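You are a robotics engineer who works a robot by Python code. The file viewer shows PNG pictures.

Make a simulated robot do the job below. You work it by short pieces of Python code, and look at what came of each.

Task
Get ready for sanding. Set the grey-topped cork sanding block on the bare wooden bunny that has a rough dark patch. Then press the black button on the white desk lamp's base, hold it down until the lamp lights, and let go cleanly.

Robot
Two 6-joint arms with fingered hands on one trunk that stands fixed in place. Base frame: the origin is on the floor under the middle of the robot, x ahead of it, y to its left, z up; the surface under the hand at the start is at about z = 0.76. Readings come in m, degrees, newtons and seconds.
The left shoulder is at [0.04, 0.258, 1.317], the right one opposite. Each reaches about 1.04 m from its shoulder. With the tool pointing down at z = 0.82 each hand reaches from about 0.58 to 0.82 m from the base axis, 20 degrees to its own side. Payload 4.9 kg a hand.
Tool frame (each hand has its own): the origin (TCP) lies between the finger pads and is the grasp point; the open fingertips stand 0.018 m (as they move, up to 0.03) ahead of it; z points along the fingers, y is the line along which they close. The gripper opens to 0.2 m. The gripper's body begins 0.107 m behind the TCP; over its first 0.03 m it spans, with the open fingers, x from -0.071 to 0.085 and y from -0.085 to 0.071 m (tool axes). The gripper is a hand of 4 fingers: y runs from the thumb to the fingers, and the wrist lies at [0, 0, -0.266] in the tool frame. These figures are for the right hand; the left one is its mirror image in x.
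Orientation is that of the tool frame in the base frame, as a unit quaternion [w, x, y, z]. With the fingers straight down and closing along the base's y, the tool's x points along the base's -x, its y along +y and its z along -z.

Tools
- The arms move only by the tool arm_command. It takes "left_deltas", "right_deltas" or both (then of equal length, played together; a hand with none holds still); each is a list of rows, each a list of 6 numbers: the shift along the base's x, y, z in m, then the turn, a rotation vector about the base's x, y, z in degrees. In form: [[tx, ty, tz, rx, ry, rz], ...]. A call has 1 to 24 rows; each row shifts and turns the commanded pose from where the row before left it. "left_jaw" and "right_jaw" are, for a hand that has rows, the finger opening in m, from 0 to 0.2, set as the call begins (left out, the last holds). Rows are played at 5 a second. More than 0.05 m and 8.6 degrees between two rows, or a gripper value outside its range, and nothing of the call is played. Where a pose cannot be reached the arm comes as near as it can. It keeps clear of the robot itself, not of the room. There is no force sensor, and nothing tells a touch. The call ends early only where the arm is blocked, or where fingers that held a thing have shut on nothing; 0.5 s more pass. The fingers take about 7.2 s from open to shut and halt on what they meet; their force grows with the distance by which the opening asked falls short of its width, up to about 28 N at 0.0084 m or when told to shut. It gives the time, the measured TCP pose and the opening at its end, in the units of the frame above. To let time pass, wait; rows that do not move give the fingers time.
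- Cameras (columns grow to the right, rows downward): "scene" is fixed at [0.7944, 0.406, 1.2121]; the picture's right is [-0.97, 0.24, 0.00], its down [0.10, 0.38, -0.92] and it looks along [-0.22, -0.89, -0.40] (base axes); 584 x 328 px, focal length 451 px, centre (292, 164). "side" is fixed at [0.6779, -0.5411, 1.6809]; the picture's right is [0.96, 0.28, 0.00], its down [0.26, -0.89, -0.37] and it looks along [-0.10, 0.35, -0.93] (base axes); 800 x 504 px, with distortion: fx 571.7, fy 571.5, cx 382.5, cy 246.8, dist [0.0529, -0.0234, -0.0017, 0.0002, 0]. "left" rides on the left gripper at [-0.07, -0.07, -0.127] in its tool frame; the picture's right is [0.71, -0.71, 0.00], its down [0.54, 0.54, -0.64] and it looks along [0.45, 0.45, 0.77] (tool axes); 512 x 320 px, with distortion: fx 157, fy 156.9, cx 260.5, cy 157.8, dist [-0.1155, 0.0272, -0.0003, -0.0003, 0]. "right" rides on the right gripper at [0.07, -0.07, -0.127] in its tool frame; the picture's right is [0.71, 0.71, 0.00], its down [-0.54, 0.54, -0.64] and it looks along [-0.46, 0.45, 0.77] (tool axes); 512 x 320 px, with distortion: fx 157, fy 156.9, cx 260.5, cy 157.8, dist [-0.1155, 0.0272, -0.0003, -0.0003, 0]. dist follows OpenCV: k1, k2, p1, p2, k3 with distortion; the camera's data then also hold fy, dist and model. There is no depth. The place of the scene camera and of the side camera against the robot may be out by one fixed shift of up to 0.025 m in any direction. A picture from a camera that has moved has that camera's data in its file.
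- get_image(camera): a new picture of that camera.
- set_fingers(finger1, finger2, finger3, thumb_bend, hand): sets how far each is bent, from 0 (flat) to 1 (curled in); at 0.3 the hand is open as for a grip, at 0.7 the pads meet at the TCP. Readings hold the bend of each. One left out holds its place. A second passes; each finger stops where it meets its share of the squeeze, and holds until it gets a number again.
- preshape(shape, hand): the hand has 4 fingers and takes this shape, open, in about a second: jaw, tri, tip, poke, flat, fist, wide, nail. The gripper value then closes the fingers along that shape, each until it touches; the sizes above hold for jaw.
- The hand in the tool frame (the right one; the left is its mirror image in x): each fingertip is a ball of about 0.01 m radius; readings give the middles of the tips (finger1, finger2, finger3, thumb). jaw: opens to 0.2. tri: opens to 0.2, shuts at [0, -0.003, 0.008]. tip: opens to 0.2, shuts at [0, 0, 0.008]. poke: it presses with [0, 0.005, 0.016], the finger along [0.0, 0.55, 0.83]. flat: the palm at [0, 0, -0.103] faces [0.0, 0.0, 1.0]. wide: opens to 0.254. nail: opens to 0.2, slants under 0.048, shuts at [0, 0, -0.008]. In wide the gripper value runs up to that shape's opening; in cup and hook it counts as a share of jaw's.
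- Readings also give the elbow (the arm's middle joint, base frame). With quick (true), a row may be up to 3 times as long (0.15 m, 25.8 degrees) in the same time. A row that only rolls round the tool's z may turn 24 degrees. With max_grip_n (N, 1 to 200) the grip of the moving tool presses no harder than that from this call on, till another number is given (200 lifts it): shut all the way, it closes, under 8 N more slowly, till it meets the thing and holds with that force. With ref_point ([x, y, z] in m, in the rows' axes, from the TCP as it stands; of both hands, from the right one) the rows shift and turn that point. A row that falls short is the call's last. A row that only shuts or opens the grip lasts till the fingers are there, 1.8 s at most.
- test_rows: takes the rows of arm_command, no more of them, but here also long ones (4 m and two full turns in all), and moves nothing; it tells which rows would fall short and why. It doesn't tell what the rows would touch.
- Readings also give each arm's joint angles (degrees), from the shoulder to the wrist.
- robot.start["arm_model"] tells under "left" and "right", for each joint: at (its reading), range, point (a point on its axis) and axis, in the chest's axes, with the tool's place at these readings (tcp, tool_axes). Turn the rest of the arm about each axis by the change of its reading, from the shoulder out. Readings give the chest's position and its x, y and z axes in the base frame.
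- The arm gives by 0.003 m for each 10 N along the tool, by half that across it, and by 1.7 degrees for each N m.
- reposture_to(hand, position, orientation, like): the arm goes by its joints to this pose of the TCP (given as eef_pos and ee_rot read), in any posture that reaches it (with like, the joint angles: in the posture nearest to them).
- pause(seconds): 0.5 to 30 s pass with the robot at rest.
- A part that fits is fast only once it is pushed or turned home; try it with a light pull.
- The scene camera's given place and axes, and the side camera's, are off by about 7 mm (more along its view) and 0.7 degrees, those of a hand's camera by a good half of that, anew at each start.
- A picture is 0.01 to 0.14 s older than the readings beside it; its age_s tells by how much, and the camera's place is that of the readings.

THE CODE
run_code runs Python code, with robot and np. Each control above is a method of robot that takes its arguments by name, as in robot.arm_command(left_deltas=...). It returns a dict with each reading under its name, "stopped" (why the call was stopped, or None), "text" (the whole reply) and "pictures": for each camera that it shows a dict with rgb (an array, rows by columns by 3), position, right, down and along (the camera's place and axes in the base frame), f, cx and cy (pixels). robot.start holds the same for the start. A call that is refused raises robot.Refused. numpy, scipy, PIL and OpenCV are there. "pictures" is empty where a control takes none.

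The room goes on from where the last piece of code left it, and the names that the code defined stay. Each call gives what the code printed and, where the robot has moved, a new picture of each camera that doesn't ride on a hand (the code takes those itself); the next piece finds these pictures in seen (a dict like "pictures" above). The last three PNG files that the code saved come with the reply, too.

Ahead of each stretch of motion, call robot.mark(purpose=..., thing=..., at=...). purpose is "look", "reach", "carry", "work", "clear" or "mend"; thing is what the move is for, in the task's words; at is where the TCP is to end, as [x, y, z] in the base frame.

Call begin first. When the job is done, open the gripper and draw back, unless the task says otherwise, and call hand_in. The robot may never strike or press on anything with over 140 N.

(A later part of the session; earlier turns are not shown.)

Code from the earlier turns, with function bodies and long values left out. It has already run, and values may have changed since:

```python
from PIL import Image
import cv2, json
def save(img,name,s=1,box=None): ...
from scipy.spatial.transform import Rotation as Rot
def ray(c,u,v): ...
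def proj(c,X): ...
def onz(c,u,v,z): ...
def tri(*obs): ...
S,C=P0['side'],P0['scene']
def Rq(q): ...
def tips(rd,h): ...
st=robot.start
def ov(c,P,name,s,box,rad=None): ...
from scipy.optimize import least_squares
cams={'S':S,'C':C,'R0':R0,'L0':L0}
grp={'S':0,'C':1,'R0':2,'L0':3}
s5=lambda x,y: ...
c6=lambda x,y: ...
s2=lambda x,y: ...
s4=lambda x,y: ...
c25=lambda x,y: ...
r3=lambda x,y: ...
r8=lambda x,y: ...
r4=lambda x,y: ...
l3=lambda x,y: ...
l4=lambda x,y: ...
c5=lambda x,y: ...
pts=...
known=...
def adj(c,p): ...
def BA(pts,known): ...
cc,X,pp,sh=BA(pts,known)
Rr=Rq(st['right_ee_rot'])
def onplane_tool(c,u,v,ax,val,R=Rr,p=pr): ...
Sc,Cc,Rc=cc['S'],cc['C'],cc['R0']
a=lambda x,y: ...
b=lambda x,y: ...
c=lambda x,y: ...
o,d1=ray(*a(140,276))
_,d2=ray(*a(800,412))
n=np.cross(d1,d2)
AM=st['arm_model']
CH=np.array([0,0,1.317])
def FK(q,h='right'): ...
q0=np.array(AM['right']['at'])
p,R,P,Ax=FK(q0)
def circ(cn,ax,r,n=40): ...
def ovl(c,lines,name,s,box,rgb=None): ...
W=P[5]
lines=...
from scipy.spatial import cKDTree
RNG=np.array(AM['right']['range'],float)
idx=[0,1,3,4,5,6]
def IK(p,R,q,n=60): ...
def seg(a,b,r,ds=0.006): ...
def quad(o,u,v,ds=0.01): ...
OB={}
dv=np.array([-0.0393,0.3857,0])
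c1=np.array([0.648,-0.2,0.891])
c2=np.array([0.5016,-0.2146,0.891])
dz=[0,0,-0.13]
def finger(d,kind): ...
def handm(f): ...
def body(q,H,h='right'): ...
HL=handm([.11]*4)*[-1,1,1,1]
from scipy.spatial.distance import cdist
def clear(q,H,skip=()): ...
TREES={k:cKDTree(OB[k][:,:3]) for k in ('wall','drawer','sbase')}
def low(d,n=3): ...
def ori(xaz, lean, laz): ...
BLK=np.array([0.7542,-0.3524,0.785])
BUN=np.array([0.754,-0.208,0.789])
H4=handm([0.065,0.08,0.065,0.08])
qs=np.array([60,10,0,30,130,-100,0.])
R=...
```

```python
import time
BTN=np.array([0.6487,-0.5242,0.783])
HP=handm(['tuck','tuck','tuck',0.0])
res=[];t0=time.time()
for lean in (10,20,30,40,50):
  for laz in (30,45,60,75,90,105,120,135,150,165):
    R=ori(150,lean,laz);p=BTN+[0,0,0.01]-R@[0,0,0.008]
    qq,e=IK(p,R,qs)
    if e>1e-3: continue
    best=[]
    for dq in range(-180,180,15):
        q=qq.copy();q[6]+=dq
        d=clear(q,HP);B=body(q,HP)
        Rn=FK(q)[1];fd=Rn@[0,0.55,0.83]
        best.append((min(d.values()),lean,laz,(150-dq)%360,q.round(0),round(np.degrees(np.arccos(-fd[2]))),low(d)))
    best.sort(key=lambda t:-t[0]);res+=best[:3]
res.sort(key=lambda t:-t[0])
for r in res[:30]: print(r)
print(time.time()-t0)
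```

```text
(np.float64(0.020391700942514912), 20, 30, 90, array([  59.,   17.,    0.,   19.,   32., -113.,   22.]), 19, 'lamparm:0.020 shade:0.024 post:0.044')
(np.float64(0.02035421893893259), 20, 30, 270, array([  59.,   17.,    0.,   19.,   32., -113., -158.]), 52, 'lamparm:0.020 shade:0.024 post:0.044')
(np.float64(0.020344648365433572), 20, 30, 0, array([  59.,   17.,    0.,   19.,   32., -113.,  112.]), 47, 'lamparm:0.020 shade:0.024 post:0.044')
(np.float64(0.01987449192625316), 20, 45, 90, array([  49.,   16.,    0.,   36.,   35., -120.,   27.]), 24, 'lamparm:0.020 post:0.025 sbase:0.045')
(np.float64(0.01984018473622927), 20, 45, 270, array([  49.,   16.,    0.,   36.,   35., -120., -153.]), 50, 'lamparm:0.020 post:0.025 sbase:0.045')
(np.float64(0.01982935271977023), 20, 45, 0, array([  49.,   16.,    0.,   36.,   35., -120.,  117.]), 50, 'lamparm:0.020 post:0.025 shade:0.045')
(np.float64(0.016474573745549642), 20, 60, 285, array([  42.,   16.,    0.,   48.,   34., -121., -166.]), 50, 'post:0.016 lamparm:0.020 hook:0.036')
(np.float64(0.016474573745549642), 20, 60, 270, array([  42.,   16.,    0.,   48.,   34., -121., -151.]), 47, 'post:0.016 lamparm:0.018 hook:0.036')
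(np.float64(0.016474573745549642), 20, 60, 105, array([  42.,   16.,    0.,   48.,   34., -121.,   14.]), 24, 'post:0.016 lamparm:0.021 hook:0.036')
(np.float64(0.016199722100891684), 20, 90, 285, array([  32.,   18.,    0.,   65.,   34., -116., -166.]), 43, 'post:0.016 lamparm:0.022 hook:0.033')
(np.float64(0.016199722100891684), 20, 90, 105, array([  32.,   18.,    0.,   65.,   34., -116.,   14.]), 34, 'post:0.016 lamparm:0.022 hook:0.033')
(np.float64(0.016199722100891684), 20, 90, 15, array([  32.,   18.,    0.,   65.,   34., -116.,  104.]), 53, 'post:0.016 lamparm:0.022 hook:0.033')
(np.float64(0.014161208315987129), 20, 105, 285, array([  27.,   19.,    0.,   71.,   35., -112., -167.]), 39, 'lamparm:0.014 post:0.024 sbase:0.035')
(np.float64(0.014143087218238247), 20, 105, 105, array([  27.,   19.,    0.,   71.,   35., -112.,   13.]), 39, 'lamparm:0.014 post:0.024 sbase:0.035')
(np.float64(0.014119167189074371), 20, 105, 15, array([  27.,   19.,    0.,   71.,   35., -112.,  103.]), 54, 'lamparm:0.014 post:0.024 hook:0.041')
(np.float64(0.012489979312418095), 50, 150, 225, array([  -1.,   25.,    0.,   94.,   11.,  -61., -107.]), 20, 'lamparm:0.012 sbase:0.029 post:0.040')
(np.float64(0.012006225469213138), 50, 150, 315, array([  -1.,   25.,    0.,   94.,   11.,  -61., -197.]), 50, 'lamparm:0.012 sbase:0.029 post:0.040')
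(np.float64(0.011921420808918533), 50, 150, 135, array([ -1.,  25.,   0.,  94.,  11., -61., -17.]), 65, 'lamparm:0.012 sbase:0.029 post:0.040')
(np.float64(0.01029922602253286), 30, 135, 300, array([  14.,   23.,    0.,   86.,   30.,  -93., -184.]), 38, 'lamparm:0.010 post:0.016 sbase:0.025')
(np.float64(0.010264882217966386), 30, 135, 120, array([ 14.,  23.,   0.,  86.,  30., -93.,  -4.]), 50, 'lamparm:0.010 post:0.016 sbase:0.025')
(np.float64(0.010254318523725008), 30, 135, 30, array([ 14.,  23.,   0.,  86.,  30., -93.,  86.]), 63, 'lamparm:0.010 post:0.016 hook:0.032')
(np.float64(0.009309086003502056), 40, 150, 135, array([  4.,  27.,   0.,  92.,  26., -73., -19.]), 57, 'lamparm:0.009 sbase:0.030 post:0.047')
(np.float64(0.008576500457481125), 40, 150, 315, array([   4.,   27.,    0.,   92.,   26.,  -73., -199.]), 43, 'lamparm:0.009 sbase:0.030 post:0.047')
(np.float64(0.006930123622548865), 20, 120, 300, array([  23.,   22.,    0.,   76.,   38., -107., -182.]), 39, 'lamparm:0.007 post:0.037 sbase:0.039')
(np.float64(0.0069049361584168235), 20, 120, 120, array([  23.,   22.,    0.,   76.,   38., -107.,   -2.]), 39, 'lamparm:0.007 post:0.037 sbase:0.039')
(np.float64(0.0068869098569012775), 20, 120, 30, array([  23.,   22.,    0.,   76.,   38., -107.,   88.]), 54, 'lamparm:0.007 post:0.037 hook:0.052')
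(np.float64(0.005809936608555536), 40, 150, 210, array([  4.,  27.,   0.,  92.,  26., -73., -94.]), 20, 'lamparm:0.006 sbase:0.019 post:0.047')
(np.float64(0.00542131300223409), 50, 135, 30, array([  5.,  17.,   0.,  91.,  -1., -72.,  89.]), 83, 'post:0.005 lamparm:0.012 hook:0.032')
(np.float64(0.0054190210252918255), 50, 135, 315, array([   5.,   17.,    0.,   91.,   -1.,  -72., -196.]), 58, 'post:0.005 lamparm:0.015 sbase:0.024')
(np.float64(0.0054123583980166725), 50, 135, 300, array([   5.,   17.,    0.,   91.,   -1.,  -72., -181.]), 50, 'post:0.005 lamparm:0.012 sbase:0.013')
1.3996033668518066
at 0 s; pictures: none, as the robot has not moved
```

```python
def finger(d,kind):
    d=np.array(d,float)
    if kind=='tuck': J=[(0.052,-0.11),(0.088,-0.056),(0.07,-0.025),(0.04,-0.03)]
    else:
        t=(0.11-kind)/0.11;bz=max(0,0.011*(1-((kind-0.06)/0.05)**2))
        J=[(0.052,-0.11),(0.092-0.05*t,-0.058+0.012*t+.4*bz),(0.105-0.088*t,-0.021+0.004*t+.8*bz),(kind,0.008+bz)]
    P_=[np.r_[d*r,z] for r,z in J]
    return np.r_[seg(P_[0],P_[1],0.017,0.012),seg(P_[1],P_[2],0.014,0.012),seg(P_[2],P_[3],0.011,0.012)]
H4=handm([0.078]*4)
G=np.array([0.7542,-0.3524,0.7785]);GB=np.array([0.756,-0.208,0.7825])
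for lean,laz in [(0,0),(4,30),(6,50),(8,55),(8,65),(8,75),(10,65),(10,70),(10,75),(10,80),(12,72),(12,76),(12,80),(14,80)]:
    R=ori(219.4,lean,laz)
    q,e=IK(G-0.019*R[:,2],R,[60,10,0,30,30,-100,-90]);
    R2=Rot.from_euler('z',20,degrees=True).as_matrix()@R
    q2,e2=IK(GB-0.019*R2[:,2],R2,[60,10,0,30,30,-100,-90])
    print(lean,laz,q.round(0),round(e,4),low(clear(q,H4)),'dh',round(abs(R[2,0])*.04,4),round(abs(R[2,1])*.064,4),'|',q2[3].round(),round(e2,4),low(clear(q2,H4)))
```

```text
0 0 [  56.    7.    0.   28.   36. -101. -104.] 0.0 post:0.001 hook:0.008 sbase:0.015 dh 0.0 0.0 | 31.0 0.0 knobs:0.020 drawer:0.027 left:0.045
4 30 [  62.    6.    0.   16.   31.  -98. -105.] 0.0068 sbase:0.013 hook:0.020 post:0.023 dh 0.0028 0.0007 | 13.0 0.0 knobs:0.020 left:0.027 drawer:0.030
6 50 [  67.    5.    0.    6.   24.  -92. -106.] 0.0091 sbase:0.014 hook:0.031 post:0.041 dh 0.0041 0.0012 | 16.0 0.0 knobs:0.017 left:0.020 drawer:0.030
8 55 [  69.    4.    0.    4.   21.  -91. -106.] 0.0105 sbase:0.014 hook:0.035 gun:0.045 dh 0.0054 0.0024 | 10.0 0.0002 left:0.011 knobs:0.016 drawer:0.030
8 65 [  64.    4.    0.   12.   23.  -95. -104.] 0.015 sbase:0.017 hook:0.027 post:0.035 dh 0.005 0.0038 | 24.0 0.0 knobs:0.014 left:0.018 drawer:0.029
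8 75 [  60.    4.    0.   20.   24.  -98. -102.] 0.0 sbase:0.017 hook:0.020 post:0.024 dh 0.0045 0.0052 | 30.0 0.0 knobs:0.013 left:0.021 drawer:0.028
10 65 [  68.    4.    0.    5.   19.  -92. -104.] 0.0091 sbase:0.016 hook:0.036 gun:0.043 dh 0.0063 0.0048 | 21.0 0.0 left:0.013 knobs:0.013 drawer:0.030
10 70 [  59.    4.    0.   22.   23. -101. -100.] 0.0025 sbase:0.016 hook:0.023 post:0.025 dh 0.006 0.0057 | 26.0 0.0 knobs:0.013 left:0.015 drawer:0.028
10 75 [  63.    3.    0.   15.   21.  -96. -102.] 0.0 sbase:0.018 hook:0.027 post:0.034 dh 0.0056 0.0065 | 30.0 0.0 knobs:0.012 left:0.018 drawer:0.028
10 80 [  59.    3.    0.   23.   22.  -99. -101.] 0.0 sbase:0.018 hook:0.022 post:0.024 dh 0.0053 0.0072 | 33.0 0.0 knobs:0.012 left:0.019 drawer:0.027
12 72 [  70.    3.    0.    2.   15.  -88. -103.] 0.005 sbase:0.029 gun:0.035 hook:0.048 dh 0.007 0.0072 | 26.0 0.0 knobs:0.012 left:0.013 drawer:0.028
12 76 [  66.    3.    0.    7.   16.  -91. -102.] 0.0007 sbase:0.019 hook:0.037 gun:0.037 dh 0.0067 0.0079 | 29.0 0.0 knobs:0.011 left:0.016 drawer:0.027
12 80 [  60.    3.    0.   20.   19.  -98. -100.] 0.0 sbase:0.019 hook:0.027 post:0.031 dh 0.0063 0.0087 | 32.0 0.0 knobs:0.011 left:0.017 drawer:0.027
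14 80 [  62.    2.    0.   16.   16.  -96. -100.] 0.0 sbase:0.020 hook:0.034 gun:0.036 dh 0.0073 0.0101 | 32.0 0.0 knobs:0.010 left:0.016 drawer:0.026
at 0 s; pictures: none, as the robot has not moved
```

```python
from scipy.interpolate import CubicSpline, PchipInterpolator
def IK(p,R,q,n=60):
    q=np.array(q,float)
    def f(x):
        qq=q.copy();qq[idx]=x;pp_,RR,_,_=FK(qq)
        return np.r_[p-pp_,0.3*Rot.from_matrix(R@RR.T).as_rotvec()]
    def J(x):
        qq=q.copy();qq[idx]=x;pp_,RR,P,Ax=FK(qq)
        return -np.radians(1)*np.array([np.r_[np.cross(Ax[i],pp_-P[i]),0.3*Ax[i]] for i in idx]).T
    s=least_squares(f,np.clip(q[idx],RNG[idx,0]+1e-3,RNG[idx,1]-1e-3),J,bounds=(RNG[idx,0],RNG[idx,1]),gtol=1e-12,max_nfev=n)
    q[idx]=s.x;return q,np.linalg.norm(s.fun)
def key(p,xaz,lean,laz): return np.r_[p,xaz,lean*np.cos(np.radians(laz)),lean*np.sin(np.radians(laz))]
def pose(k): return k[:3],ori(k[3],np.hypot(k[4],k[5]),np.degrees(np.arctan2(k[5],k[4])))
def path(keys,n,ease=0.25):
    K=np.array(keys);w=np.array([1,1,1,.005,.005,.005])
    s=np.r_[0,np.cumsum(np.linalg.norm(np.diff(K,axis=0)*w,axis=1))]
    f=PchipInterpolator(s/s[-1],K)
    t=(np.arange(n)+.5)/n;v=np.minimum(1,np.minimum(t,1-t)/ease+0.15);u=np.r_[0,np.cumsum(v)]/v.sum()
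    return f(u)
def rows_of(ks,start=None):
    ps=[pose(k) for k in ks]
    if start is not None: ps[0]=start
    return [list(map(float,np.r_[b[0]-a[0],np.degrees(Rot.from_matrix(b[1]@a[1].T).as_rotvec())])) for a,b in zip(ps[:-1],ps[1:])]
def check(ks,q,H,skip=()):
    rw=np.array(rows_of(ks));print('max step',np.linalg.norm(rw[:,:3],axis=1).max().round(4),np.linalg.norm(rw[:,3:],axis=1).max().round(2))
    for k in ks:
        q,e=IK(*pose(k),q);print(k[:3].round(3),k[3:].round(0),q[idx].round(0),round(e,4),low(clear(q,H,skip)))
    return q
np.set_printoptions(suppress=True,linewidth=200)
RG=ori(39.4,10,76);PG=G-0.019*RG[:,2];print(PG)
k0=key(st['right_eef_pos'],153.66,0,0)
kh=key(PG+[0,0,0.10],39.4,10,76)
keys=[k0,key([0.49,-0.535,1.098],150,4,180),key([0.58,-0.44,1.125],120,14,175),key([0.71,-0.355,1.10],70,12,150),key([0.76,-0.345,1.02],44,10,100),kh]
ks=path(keys,24)
qh=check(ks,q0,handm([.11]*4))
rows=rows_of(ks)
u=np.diff(path([np.zeros(6),np.r_[0,0.10,0,0,0,0]],24)[:,1])
lrows=[[0,float(x),0,0,0,0] for x in u]
print(robot.test_rows(right_deltas=rows,left_deltas=lrows)['text'])
```

```text
[ 0.75499818 -0.34919869  0.79721135]
max step 0.031 8.19
[ 0.486 -0.553  1.063] [154.   0.   0.] [  18.   67.  102.  130. -146.    8.] 0.0 lamparm:0.001 wall:0.059 post:0.093
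[ 0.486 -0.549  1.071] [153.  -1.   0.] [  18.   68.  103.  130. -145.    8.] 0.0 lamparm:0.007 wall:0.064 post:0.093
[ 0.488 -0.543  1.086] [152.  -2.   0.] [  18.   70.  105.  131. -142.    9.] 0.0 lamparm:0.019 wall:0.071 post:0.094
[ 0.49  -0.534  1.099] [150.  -4.   0.] [  19.   71.  107.  130. -140.   11.] 0.0 lamparm:0.031 wall:0.082 post:0.095
[ 0.498 -0.52   1.106] [146.  -6.   0.] [  20.   70.  108.  130. -141.   17.] 0.0 lamparm:0.038 wall:0.089 post:0.092
[ 0.513 -0.501  1.114] [141.  -9.   0.] [  24.   63.  110.  130. -149.   29.] 0.0 lamparm:0.043 post:0.093 wall:0.105
[ 0.534 -0.48   1.12 ] [135. -11.   0.] [  29.   55.  110.  135. -163.   47.] 0.0 lamparm:0.042 post:0.102 hook:0.119
[ 0.557 -0.459  1.124] [128. -13.   1.] [  30.   50.  110.  130. -164.   54.] 0.0091 lamparm:0.040 post:0.084 hook:0.113
[ 0.578 -0.441  1.125] [121. -14.   1.] [  32.   45.  110.  125. -164.   59.] 0.0193 lamparm:0.034 post:0.061 hook:0.091
[ 0.597 -0.426  1.125] [114. -14.   2.] [  33.   40.  108.  120. -164.   64.] 0.0296 lamparm:0.027 post:0.048 hook:0.078
[ 0.617 -0.41   1.123] [107. -14.   2.] [  35.   35.  106.  114. -164.   68.] 0.0386 lamparm:0.020 post:0.052 hook:0.075
[ 0.637 -0.395  1.12 ] [ 99. -13.   3.] [  37.   28.  102.  105. -164.   71.] 0.0446 lamparm:0.022 post:0.067 hook:0.069
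[ 0.657 -0.382  1.116] [ 92. -13.   4.] [  41.   21.   97.   95. -164.   74.] 0.0456 lamparm:0.034 post:0.036 hook:0.056
[ 0.676 -0.37   1.112] [ 84. -12.   4.] [  45.   15.   91.   85. -164.   78.] 0.041 post:0.022 hook:0.037 lamparm:0.050
[ 0.694 -0.361  1.106] [ 77. -11.   5.] [  48.   11.   85.   79. -164.   83.] 0.0326 hook:0.031 post:0.031 lamparm:0.064
[ 0.71  -0.355  1.1  ] [ 70. -10.   6.] [  51.    9.   80.   75. -164.   89.] 0.0225 hook:0.033 post:0.048 shade:0.071
[ 0.727 -0.351  1.088] [62. -9.  7.] [  54.    7.   75.   72. -164.   95.] 0.0097 hook:0.037 shade:0.063 post:0.066
[ 0.743 -0.348  1.069] [54. -6.  8.] [  56.    5.   68.   65. -159.   99.] 0.0 hook:0.043 shade:0.057 left:0.065
[ 0.756 -0.346  1.044] [48. -4.  9.] [  58.    4.   60.   54. -150.   98.] 0.0 shade:0.054 hook:0.054 left:0.069
[ 0.76  -0.345  1.017] [44. -2. 10.] [  59.    4.   55.   49. -144.   97.] 0.0 shade:0.058 hook:0.063 left:0.077
[ 0.76  -0.345  0.986] [42. -0. 10.] [  58.    4.   51.   45. -139.   96.] 0.0 hook:0.059 shade:0.067 left:0.087
[ 0.759 -0.346  0.955] [40.  1. 10.] [  57.    4.   48.   41. -134.   94.] 0.0 hook:0.050 drawer:0.076 shade:0.079
[ 0.758 -0.347  0.929] [40.  2. 10.] [  57.    4.   45.   38. -129.   92.] 0.0 hook:0.045 drawer:0.067 post:0.074
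[ 0.756 -0.349  0.909] [39.  2. 10.] [  57.    4.   43.   36. -126.   90.] 0.0 hook:0.038 drawer:0.065 post:0.066
[ 0.755 -0.349  0.897] [39.  2. 10.] [  56.    4.   41.   35. -124.   89.] 0.0 hook:0.036 post:0.060 drawer:0.065
left hand would fall short: row 16, 18, 20, 24 (row 16: joint 5 at its end (1 is at the shoulder); short by 0.006 m and 0.0 degrees; no clear posture reaches the last pose from here; it does with the tool turned by [-7.0, -13.0, 0.0] degrees about the base axes)
right hand would fall short: row 7, 8, 9, 10, 11, 12, 13, 14, 15, 16, 17 (row 7: joint 5 at its end (1 is at the shoulder); short by 0.022 m and 5.0 degrees; another posture of the arm reaches the last pose)
left fingertips at the last pose, as now bent (base frame): [[0.835, 0.017, 1.135], [0.786, 0.165, 1.135], [0.638, 0.115, 1.135], [0.688, -0.032, 1.135]]
right fingertips at the last pose, as now bent (base frame): [[0.84, -0.284, 0.874], [0.825, -0.435, 0.901], [0.672, -0.419, 0.905], [0.686, -0.267, 0.878]]
at 0 s; pictures: scene, side
```

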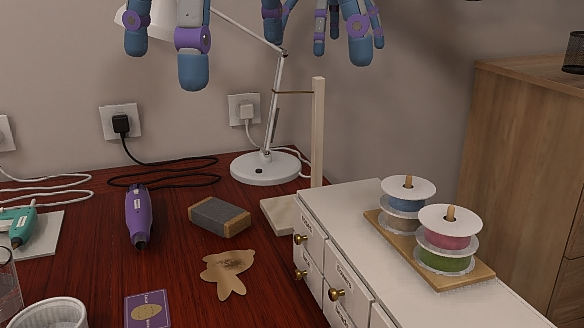

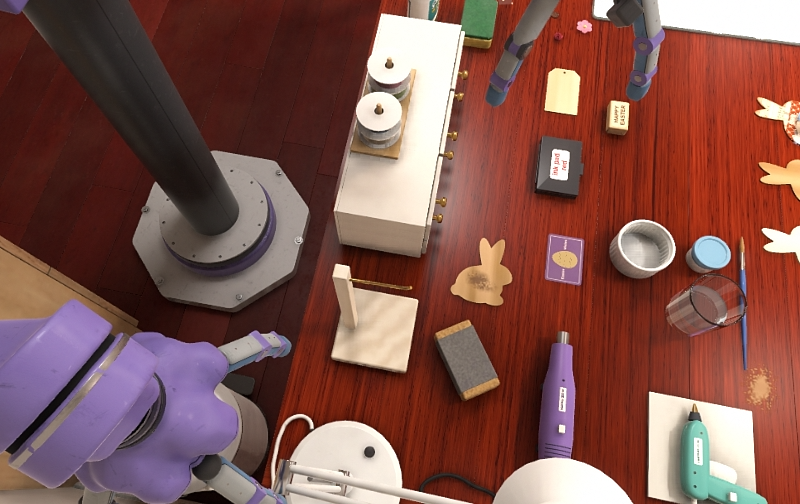

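```python
from scipy.optimize import minimize
from scipy.interpolate import BSpline
HO=handm([.11]*4)
def key_of(q):
    p,R,_,_=FK(q);w=-R[:,2];lean=np.degrees(np.arccos(np.clip(w[2],-1,1)));laz=np.degrees(np.arctan2(w[1],w[0]))
    ax=np.array([-np.sin(np.radians(laz)),np.cos(np.radians(laz)),0])
    x=Rot.from_rotvec(-ax*np.radians(lean)).apply(R[:,0])
    return key(p,np.degrees(np.arctan2(x[1],x[0])),lean,laz)
def bs(CP,u):
    n=len(CP);t=np.r_[[0]*3,np.linspace(0,1,n-2),[1]*3];return BSpline(t,CP,3)(u)
def optpath(CP,H,want=0.05,N=26,skip=(),nfev=25,ws=1.0):
    CP=np.array(CP,float);u=np.linspace(0,1,N)
    def f(x):
        C_=CP.copy();C_[1:-1][:,idx]=x.reshape(-1,6);Q=bs(C_,u);r=[];K=[]
        for q in Q:
            d=clear(q,H,skip);r+=[max(0,want-v)**2*1500 for v in d.values()]
            r.append(max(0,abs(q[5])-152)*0.1);r.append(max(0,14-q[3])*0.1);K.append(key_of(q)*[1,1,1,.003,.004,.004])
        K=np.array(K)
        return np.r_[r,ws*10*np.diff(K,axis=0).ravel(),ws*25*np.diff(K,2,axis=0).ravel(),0.01*np.diff(Q,axis=0).ravel()]
    s=least_squares(f,CP[1:-1][:,idx].ravel(),max_nfev=nfev,diff_step=1e-3,x_scale=5)
    CP[1:-1][:,idx]=s.x.reshape(-1,6);return CP
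t0=time.time()
q=q0;CP=[q0]
for k in [key([0.49,-0.535,1.11],148,5,180),key([0.56,-0.46,1.13],130,22,180),key([0.68,-0.38,1.13],95,26,170),key([0.77,-0.345,1.07],55,16,140),key([0.76,-0.345,0.97],42,10,90)]:
    q,e=IK(*pose(k),q);CP.append(q);print(q.round(),e)
CP.append(qh)
CP=optpath(CP,HO,skip=('gun','sbase','spools','knobs'),nfev=12)
print(time.time()-t0)
ks=path([key_of(q) for q in bs(CP,np.linspace(0,1,60))],24)
check(ks,q0,HO)
```

```text
[  19.   74.    0.  107.  131. -138.   11.] 7.166145483584386e-15
[  24.   59.    0.  115.  111. -132.   31.] 1.2134595877299374e-14
[  41.   18.    0.  102.   85. -160.   66.] 6.304952082039246e-15
[  55.    4.    0.   68.   49. -143.   85.] 1.5893452901528124e-14
[  57.    4.    0.   50.   43. -136.   94.] 6.157931073934434e-15
7.558398485183716
max step 0.0359 8.39
[ 0.487 -0.554  1.063] [154.  -0.   0.] [  18.   67.  102.  130. -147.    8.] 0.0 lamparm:0.001 wall:0.058 post:0.094
[ 0.487 -0.555  1.068] [152.  -0.   0.] [  18.   68.  102.  130. -146.    9.] 0.0 lamparm:0.008 wall:0.059 post:0.097
[ 0.489 -0.556  1.075] [149.  -1.   0.] [  18.   68.  103.  130. -145.   12.] 0.0 lamparm:0.019 wall:0.061 post:0.102
[ 0.492 -0.556  1.086] [144.  -2.   1.] [  19.   70.  103.  130. -144.   15.] 0.0 lamparm:0.033 wall:0.066 post:0.110
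[ 0.496 -0.555  1.099] [138.  -4.   1.] [  20.   70.  104.  129. -142.   21.] 0.0 lamparm:0.049 wall:0.069 post:0.122
[ 0.503 -0.55   1.112] [131.  -6.   1.] [  21.   71.  104.  129. -141.   28.] 0.0 wall:0.064 lamparm:0.064 post:0.137
[ 0.513 -0.541  1.124] [123.  -9.   0.] [  23.   69.  105.  128. -141.   37.] 0.0 wall:0.065 lamparm:0.074 post:0.149
[ 0.525 -0.527  1.133] [115. -11.  -1.] [  26.   66.  106.  127. -142.   46.] 0.0 wall:0.071 lamparm:0.077 post:0.127
[ 0.539 -0.51   1.139] [108. -13.  -2.] [  28.   63.  106.  127. -144.   55.] 0.0 lamparm:0.073 wall:0.083 post:0.108
[ 0.555 -0.491  1.143] [101. -16.  -4.] [  30.   58.  106.  125. -146.   64.] 0.0 lamparm:0.066 post:0.098 wall:0.098
[ 0.572 -0.471  1.146] [ 94. -18.  -5.] [  33.   54.  106.  124. -148.   73.] 0.0 lamparm:0.059 shade:0.088 post:0.099
[ 0.59  -0.452  1.147] [ 87. -19.  -7.] [  35.   49.  105.  122. -149.   81.] 0.0 lamparm:0.051 shade:0.076 post:0.110
[ 0.609 -0.432  1.146] [ 80. -21.  -9.] [  36.   44.  104.  119. -150.   88.] 0.0 lamparm:0.045 shade:0.066 post:0.092
[ 0.629 -0.413  1.141] [ 73. -21. -10.] [  38.   38.  102.  115. -151.   95.] 0.0 lamparm:0.046 shade:0.057 post:0.065
[ 0.652 -0.395  1.131] [ 66. -22. -11.] [  40.   33.   99.  110. -152.  100.] 0.0 post:0.047 shade:0.050 lamparm:0.055
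[ 0.676 -0.379  1.114] [ 60. -21. -10.] [  42.   27.   95.  103. -152.  103.] 0.0 post:0.043 shade:0.047 hook:0.065
[ 0.698 -0.365  1.089] [ 55. -19.  -9.] [  43.   21.   90.   94. -152.  103.] 0.0 shade:0.047 post:0.052 hook:0.054
[ 0.717 -0.355  1.061] [ 51. -16.  -7.] [  45.   16.   83.   85. -150.  103.] 0.0 hook:0.046 shade:0.050 post:0.068
[ 0.733 -0.349  1.03 ] [ 48. -12.  -4.] [  48.   13.   76.   75. -147.  100.] 0.0 hook:0.046 shade:0.056 post:0.083
[ 0.746 -0.346  0.999] [45. -7. -1.] [  50.    9.   67.   64. -142.   97.] 0.0 hook:0.048 shade:0.061 post:0.083
[ 0.753 -0.346  0.969] [43. -4.  3.] [  53.    7.   58.   54. -137.   94.] 0.0 hook:0.050 shade:0.071 post:0.076
[ 0.756 -0.347  0.943] [42. -1.  5.] [  55.    6.   51.   47. -132.   92.] 0.0 hook:0.047 post:0.071 drawer:0.072
[ 0.757 -0.348  0.922] [41.  1.  7.] [  56.    5.   46.   41. -128.   90.] 0.0 hook:0.039 drawer:0.066 post:0.066
[ 0.756 -0.349  0.906] [40.  2.  9.] [  56.    4.   43.   37. -125.   90.] 0.0 hook:0.036 post:0.062 drawer:0.065
[ 0.755 -0.349  0.897] [39.  2. 10.] [  56.    4.   41.   35. -124.   89.] 0.0 hook:0.036 post:0.060 drawer:0.065
at 0 s; pictures: none, as the robot has not moved
```

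```python
def cur(r): return np.array(r['right_eef_pos']),Rq(r['right_ee_rot'])
rows=rows_of(ks,start=(np.array([0.4862,-0.5532,1.0628]),ori(153.66,0,0)))
lrows=[[float(x)*0.45,float(x),0,0,0,0] for x in u]
t=robot.test_rows(right_deltas=rows,left_deltas=lrows)['text'];print(t)
if 'fall short' not in t:
    robot.mark(purpose='reach',thing='grey-topped cork sanding block',at=[float(x) for x in PG])
    r=robot.arm_command(right_deltas=rows,left_deltas=lrows);print(r['text'])
    kc=ks[-1].copy()
    R1=robot.get_image(camera='right')['pictures']['right'];rd1=r
    save(R1['rgb'],'a.png',3)
```

```text
every row is in reach
left fingertips at the last pose, as now bent (base frame): [[0.881, 0.017, 1.135], [0.831, 0.165, 1.135], [0.683, 0.115, 1.135], [0.733, -0.032, 1.135]]
right fingertips at the last pose, as now bent (base frame): [[0.839, -0.283, 0.874], [0.825, -0.434, 0.901], [0.671, -0.419, 0.905], [0.685, -0.267, 0.878]]
time_s: 5.3
left_eef_pos: [0.7827, 0.0672, 1.1425]
left_ee_rot: [-0.001, 0.228, 0.974, 0.0]
left_width: 0.2001
left_shape: jaw
left_bend: [0.3, 0.3, 0.3, 0.3]
left_fingertips: [[-0.1095, 0.0008, 0.0083], [-0.0001, 0.1105, 0.0075], [0.1116, 0.0004, 0.008], [0.0001, -0.1093, 0.0078]]
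left_joint angles: [88.0, -14.5, 0.0, 17.0, 48.4, -132.9, 127.0]
left_elbow: [0.3996, 0.1661, 1.3375]
right_eef_pos: [0.7545, -0.3492, 0.8972]
right_ee_rot: [0.072, 0.938, 0.336, -0.051]
right_width: 0.1998
right_shape: jaw
right_bend: [0.3, 0.3, 0.3, 0.3]
right_fingertips: [[0.1088, 0.0003, 0.0082], [-0.0003, 0.1094, 0.0082], [-0.1088, -0.0007, 0.0077], [0.0004, -0.1103, 0.0085]]
right_joint angles: [56.7, 3.8, 0.0, 40.7, 35.1, -123.7, 89.1]
right_elbow: [0.3704, -0.2843, 1.1399]
left joints allow a turn about the tool's z of: [300.0, -50.0]
right joints allow a turn about the tool's z of: [80.0, -260.0]
chest position: [0.0004, -0.0, 1.317]
chest axes: [[1.0, 0.0, -0.0001], [0.0, 1.0, -0.0002], [0.0001, 0.0002, 1.0]]
at 5 s; pictures: scene, side, a.png
```

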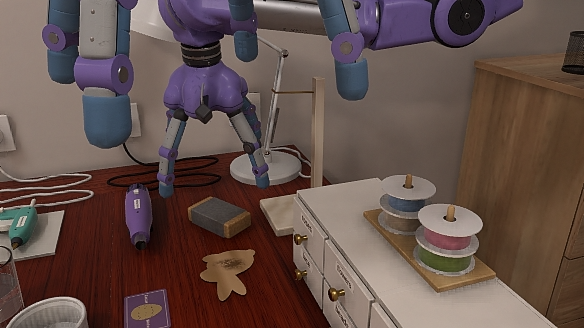

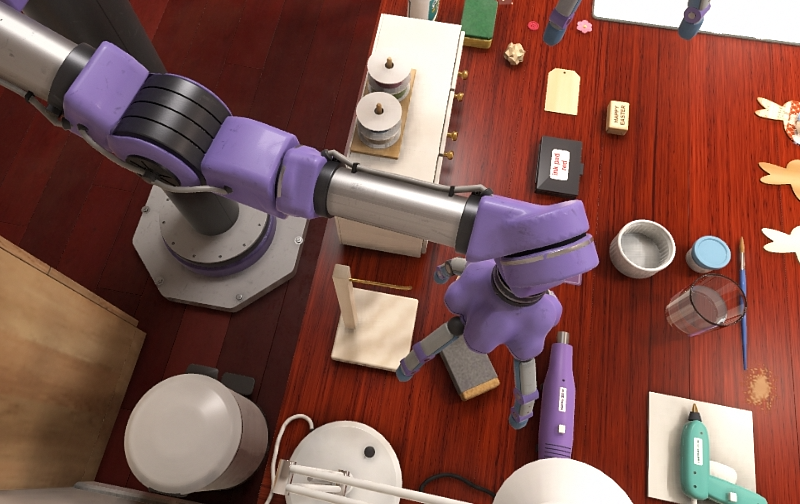

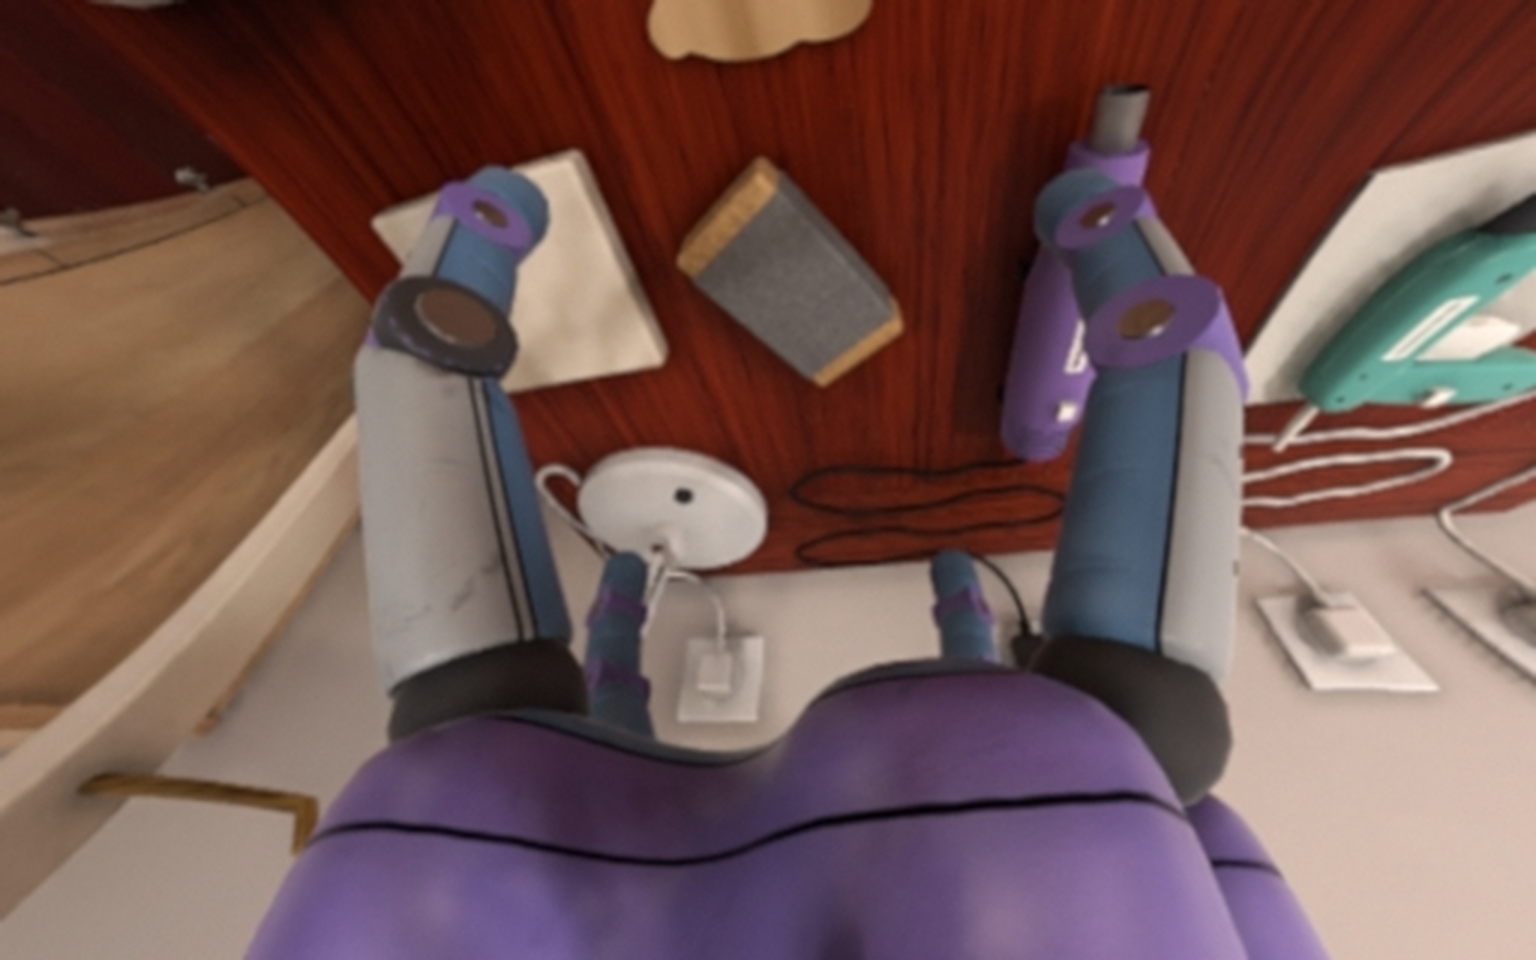

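```python
P1=dict(seen)
R1c=adj(R1,pp[2])
nm=['gA','gB','gC','gD','sb1','sb2','button','tail','foot','hooktip']
ov(R1c,[X[n] for n in nm],'a.png',8,(170,0,320,190))
T1=tips(rd1,'right')
C1=dict(Cc,rgb=P1['scene']['rgb']);S1=dict(Sc,rgb=P1['side']['rgb'])
ov(C1,T1,'b.png',7,(130,40,330,240),0.01)
ov(S1,T1,'c.png',5,(320,170,620,450),0.01)
```

```text
at 5 s; pictures: a.png, b.png, c.png
```

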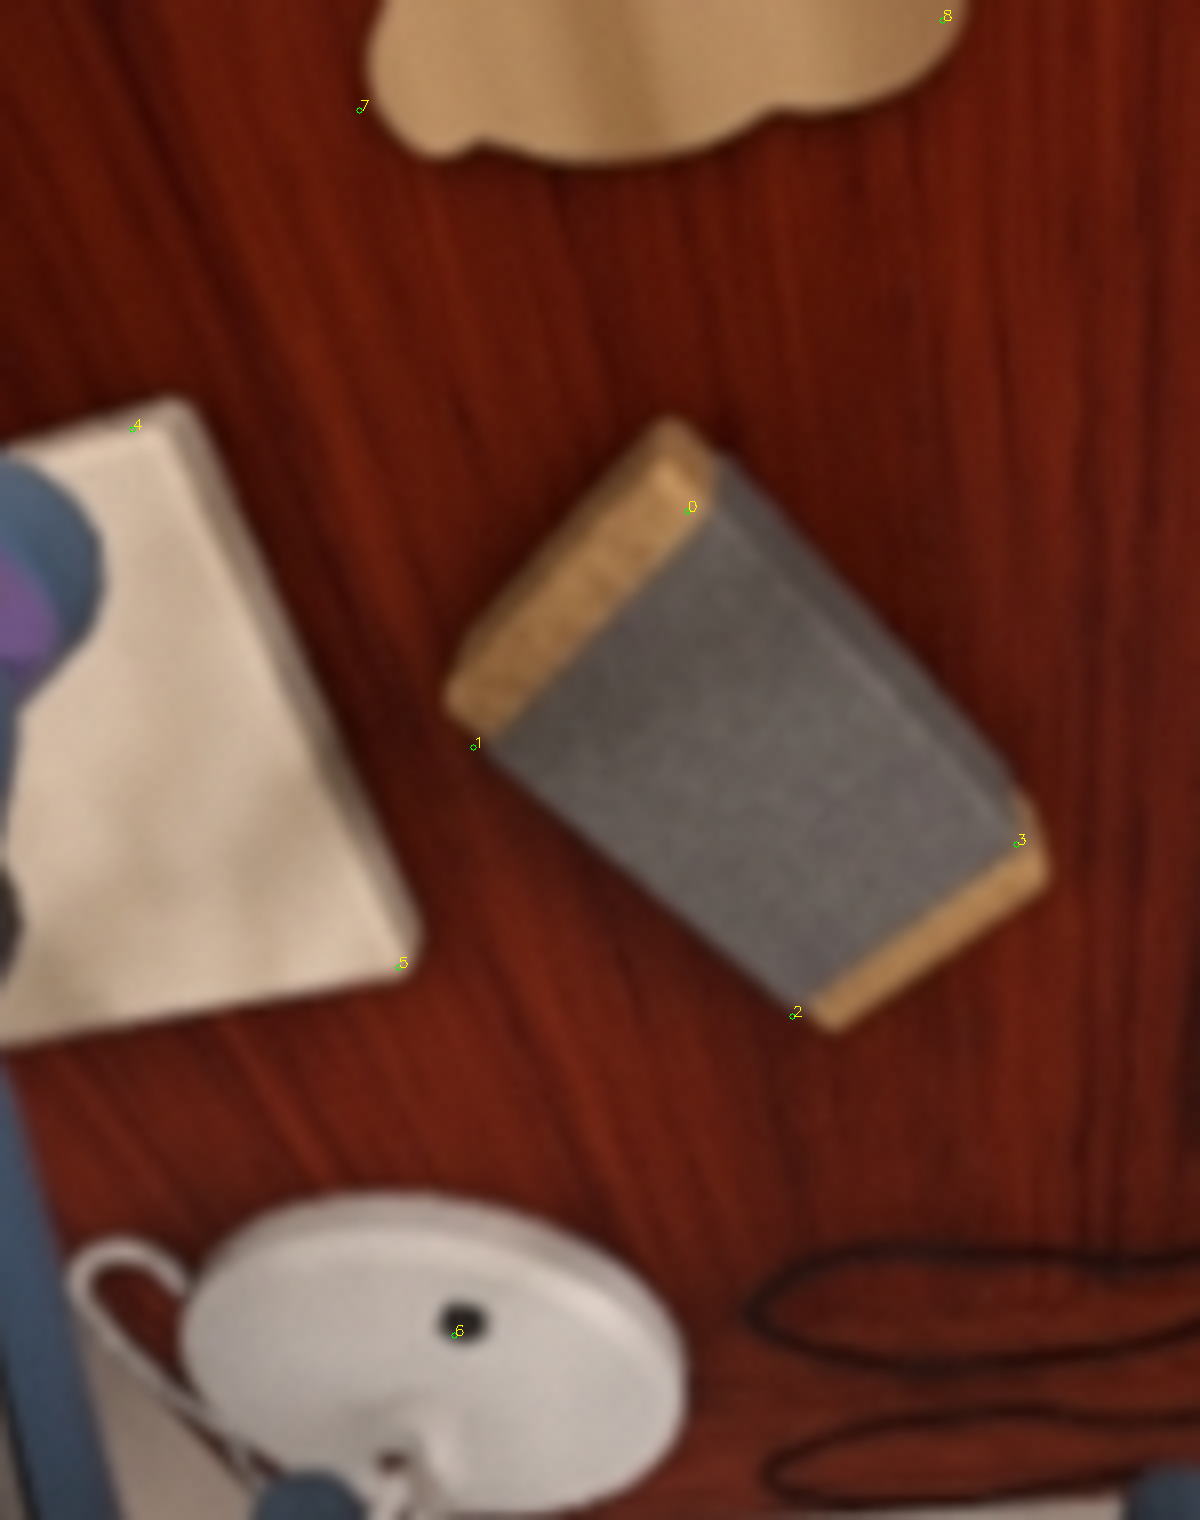

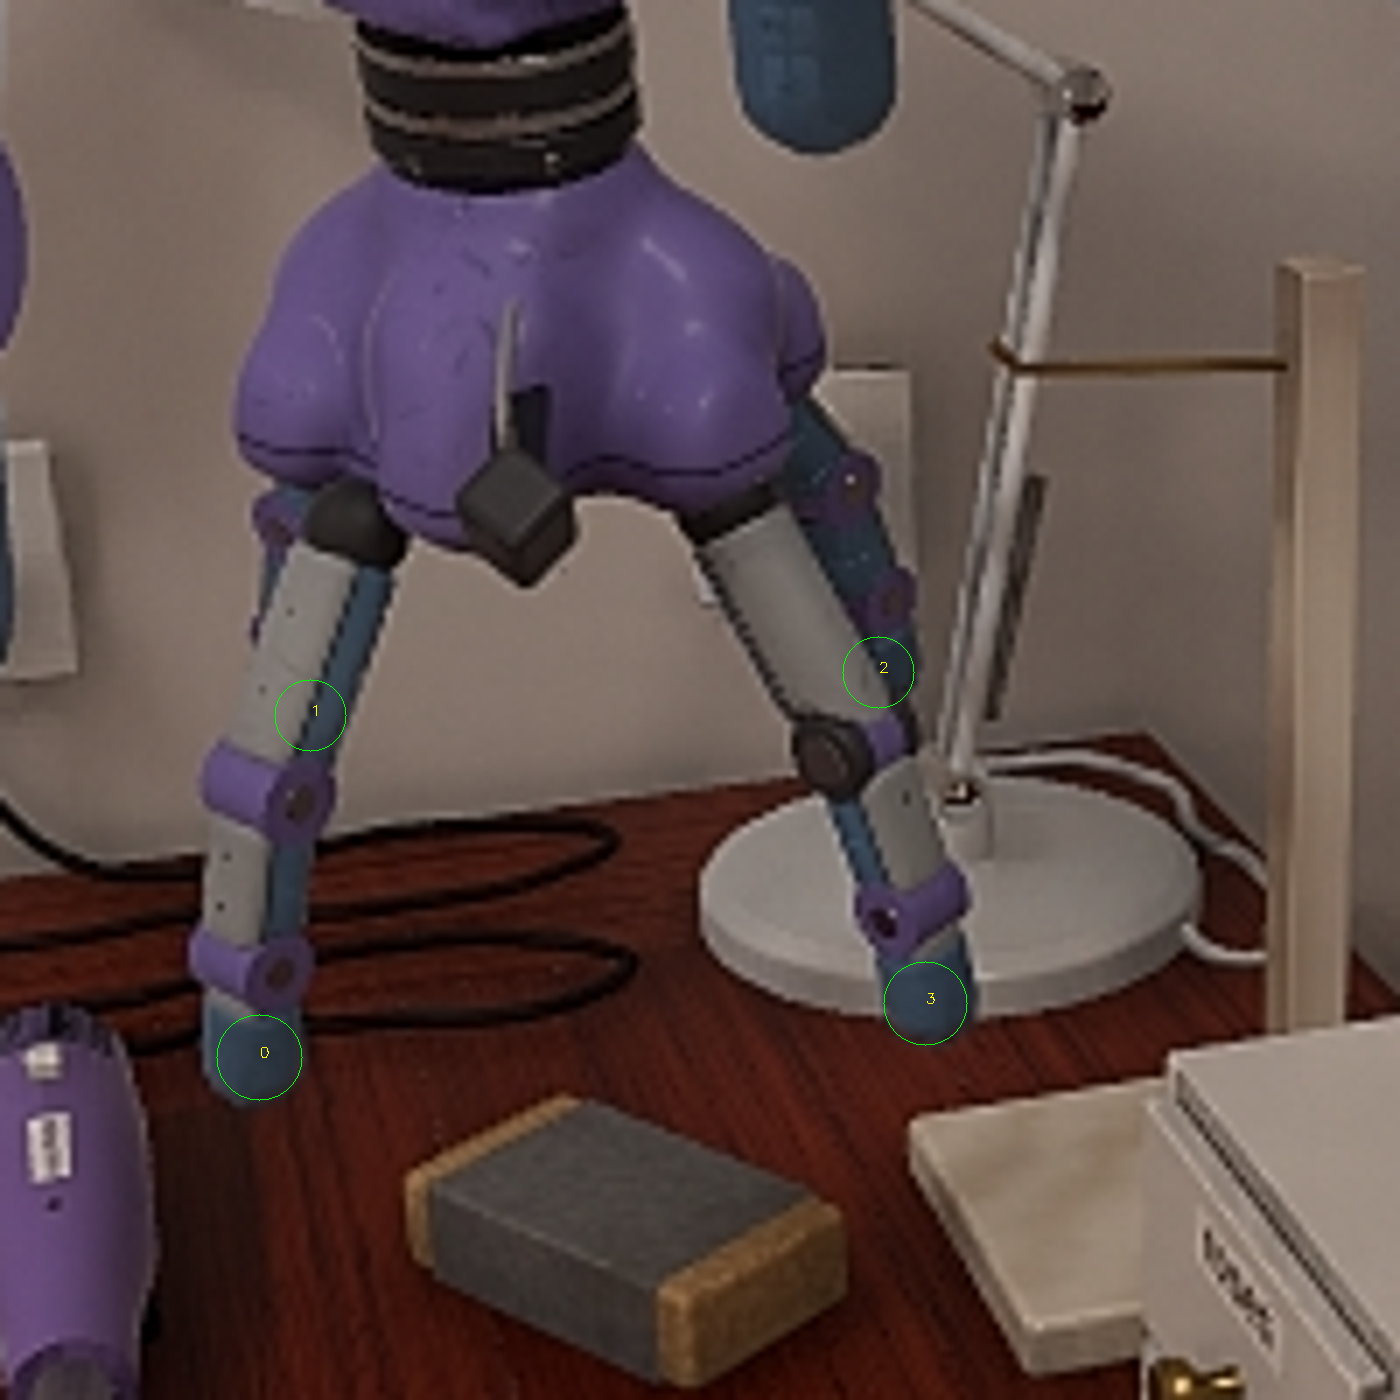

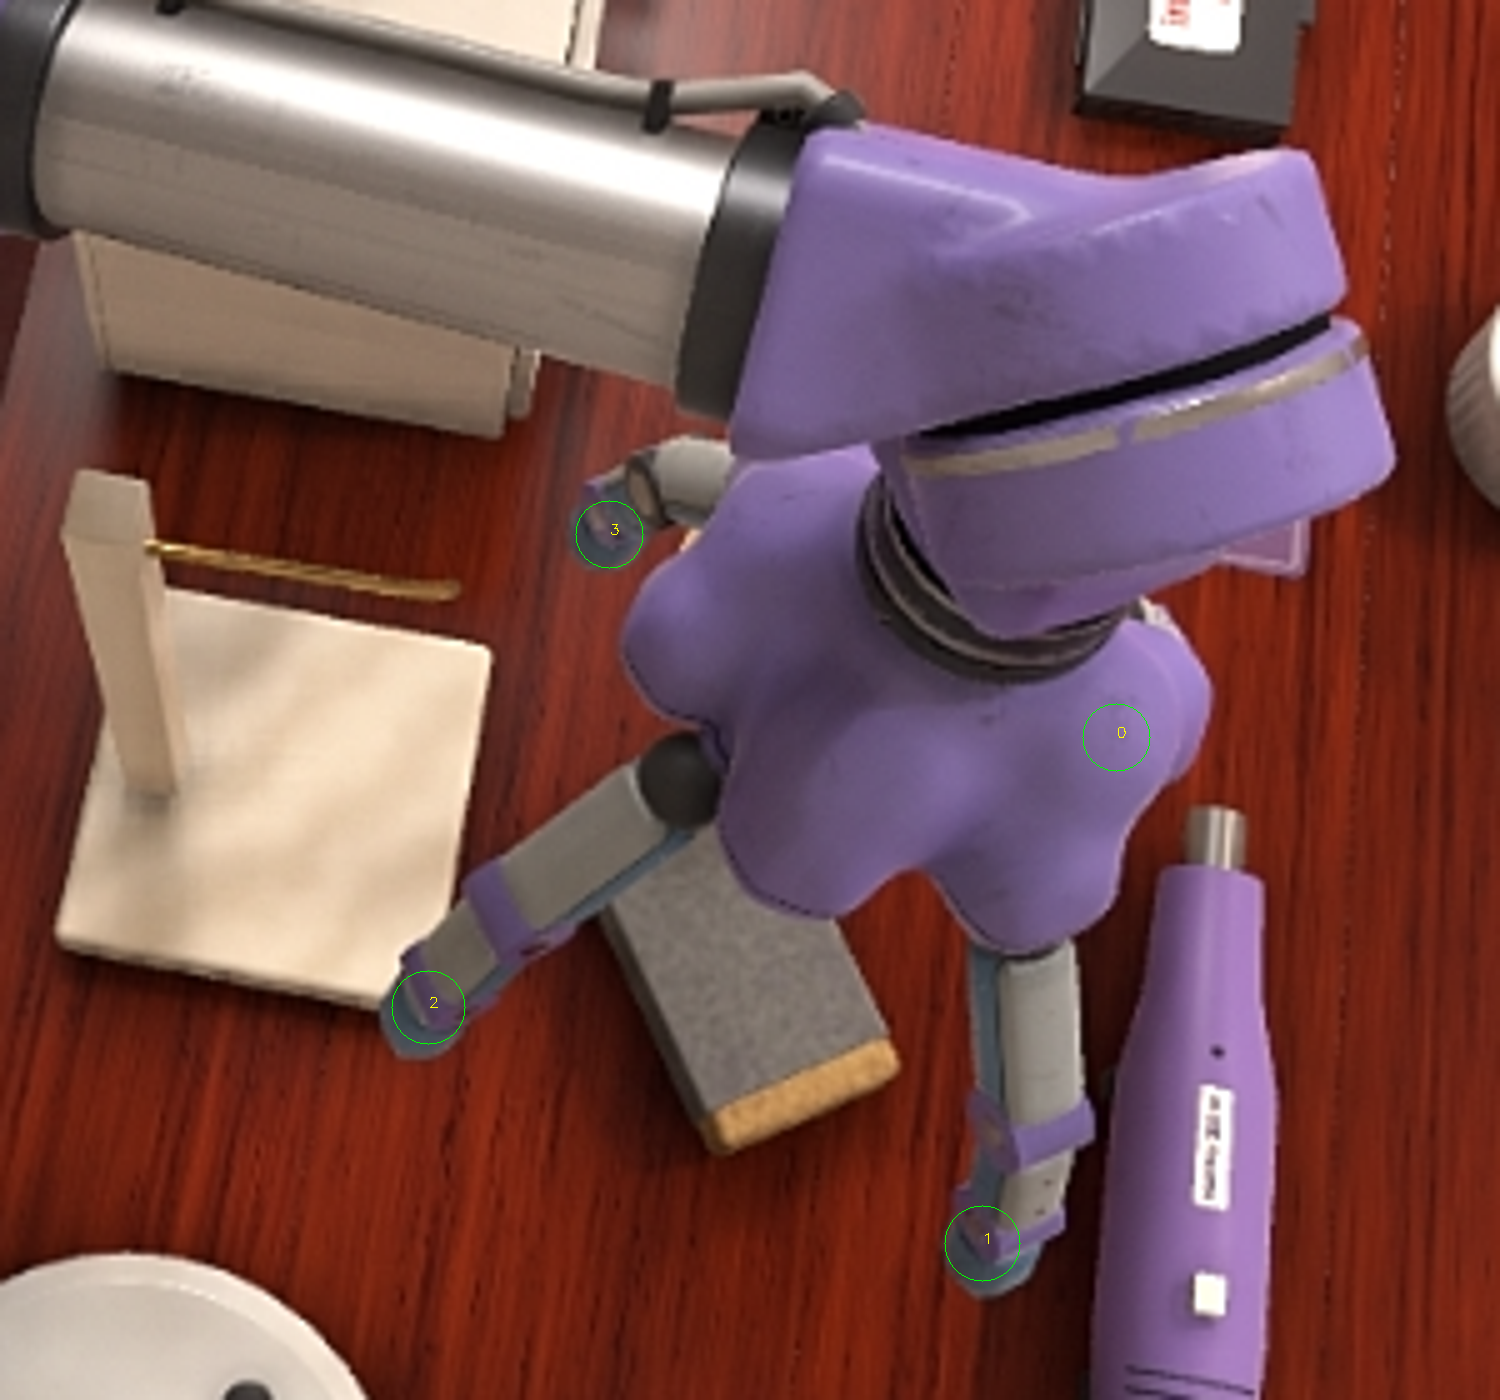

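```python
cams['R1']=R1;grp['R1']=2
h8=lambda x,y:('R1',170+x/8,y/8)
for n,o in dict(gA=(711,508),gB=(486,746),gC=(806,1013),gD=(1023,838),sb1=(158,428),sb2=(408,972),button=(462,1323)).items(): pts[n].append(h8(*o))
pts['gC']=[o for o in pts['gC'] if o[0]!='C']
pts['sb4']=[('R1',372/3,224/3),r8(1093,385)]
pts['hookroot']=[s5(200,297),('C',100+1283/6,553/6),('R1',88/3,787/3)]
pts['hookbend']=[s5(485,342),('C',100+1052/6,557/6),('R1',308/3,803/3)]
pts['tile1'].append(('R1',1373/3,174/3))
known+=[(T1[0],('C',130+252/7,40+1062/7)),(T1[3],('C',130+931/7,40+1000/7)),(T1[3],('S',320+607/5,170+532/5)),(T1[2],('S',320+421/5,170+1019/5)),(T1[1],('S',320+991/5,170+1255/5))]
cc,X,pp,sh=BA(pts,known)
print();print(pp[:,:3].round(4),np.degrees(pp[:,3:]).round(2),sh)
for k in ['button','gA','gB','gC','gD','patch','earV','card3','sb2','standtop','hooktip','dc1','tile1']: print(k,X[k].round(4))
Sc,Cc=cc['S'],cc['C']
g=np.array([X[k] for k in ['gA','gB','gC','gD']]);print('centre',g.mean(0))
lv=g[2]+g[3]-g[0]-g[1];sv=g[0]+g[3]-g[1]-g[2];print(np.degrees(np.arctan2(lv[1],lv[0])),np.degrees(np.arctan2(sv[1],sv[0])),np.linalg.norm(sv)/2)
e1=onz(Sc,*s5(708,530)[1:],0.788);e2=onz(Sc,*s5(863,863)[1:],0.788);print(np.linalg.norm(e1-e2),(e1+e2)/2)
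# top view of the table
def topview(c,rgb,z,x0,x1,y0,y1,ppm=4000):
    xs=np.arange(x0,x1,1/ppm);ys=np.arange(y1,y0,-1/ppm);XX,YY=np.meshgrid(xs,ys)
    uv=proj(c,np.c_[XX.ravel(),YY.ravel(),np.full(XX.size,z)]).reshape(*XX.shape,2).astype(np.float32)-0.5
    return cv2.remap(rgb,uv[...,0],uv[...,1],cv2.INTER_CUBIC),XX,YY
im,XX,YY=topview(Sc,S['rgb'],0.7625,0.67,0.84,-0.275,-0.11)
m=(im[...,1]>75);n_,lab,stt,cen=cv2.connectedComponentsWithStats(m.astype(np.uint8));m=lab==(1+np.argmax(stt[1:,4]))
print('bunny centroid',XX[m].mean(),YY[m].mean(),XX[m].min(),XX[m].max(),YY[m].min(),YY[m].max())
Image.fromarray(im).save('a.png')
```

```text
patch C [1.1 0.6]
spindle2 L0 [1.5 1.1]
k C [1.2 0.6];k C [-0.2 -1.3];k C [0.2 0.1];k C [-0.4 -1.3];k C [-0.3 -0.1];k C [ 0.2 -0.1];k C [0.6 0.3];k S [ 1.4 -1.6];k S [-0.1 -1.3];k S [-1.3  1.3];k R0 [ 4.9 -1.1];k R0 [-1.1  1.8];k R0 [ 1.9 -1.4];k R0 [ 0.  -1.5];k L0 [ 1.9 -0.7];k L0 [-2.3 -0.8];k L0 [ 0.  -1.3];k L0 [ 0.  -0.7];k C [ 1.3 -0.7];k C [-0.5  0.5];k S [0.1 0.7];k S [ 1.1 -2.1];k S [-1.9 -2. ];
[[ 0.0008 -0.0003  0.0047]
 [ 0.0004 -0.0019  0.0039]
 [-0.0043  0.0013 -0.005 ]
 [ 0.0013  0.0029 -0.0021]] [[-0.28 -0.02  0.21]
 [-0.69 -0.48 -0.1 ]
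 [-0.22  0.03  0.17]
 [-0.02 -0.01 -0.17]] [-0.00158473 -0.00465795 -0.0016817 ]
button [ 0.6494 -0.5236  0.7822]
gA [ 0.7499 -0.2992  0.7896]
gB [ 0.7044 -0.337   0.7888]
gC [ 0.759  -0.4045  0.7904]
gD [ 0.8053 -0.3664  0.7877]
patch [ 0.7435 -0.2142  0.7629]
earV [ 0.754  -0.1507  0.7628]
card3 [ 0.8517 -0.181   0.7602]
sb2 [ 0.6698 -0.3952  0.7757]
standtop [ 0.5666 -0.3453  1.0299]
hooktip [ 0.6506 -0.3375  1.0161]
dc1 [ 0.6419 -0.2002  0.8912]
tile1 [ 1.0358 -0.3169  0.7623]
centre [ 0.75467416 -0.35177269  0.789135  ]
-50.77699663905393 39.541029559395085 0.05954130571461195
0.11046306288453671 [ 0.75453546 -0.35236721  0.788     ]
bunny centroid 0.7340111463019845 -0.18107672276198056 0.67 0.7997499999999858 -0.25375000000000014 -0.11
at 5 s; pictures: a.png
```

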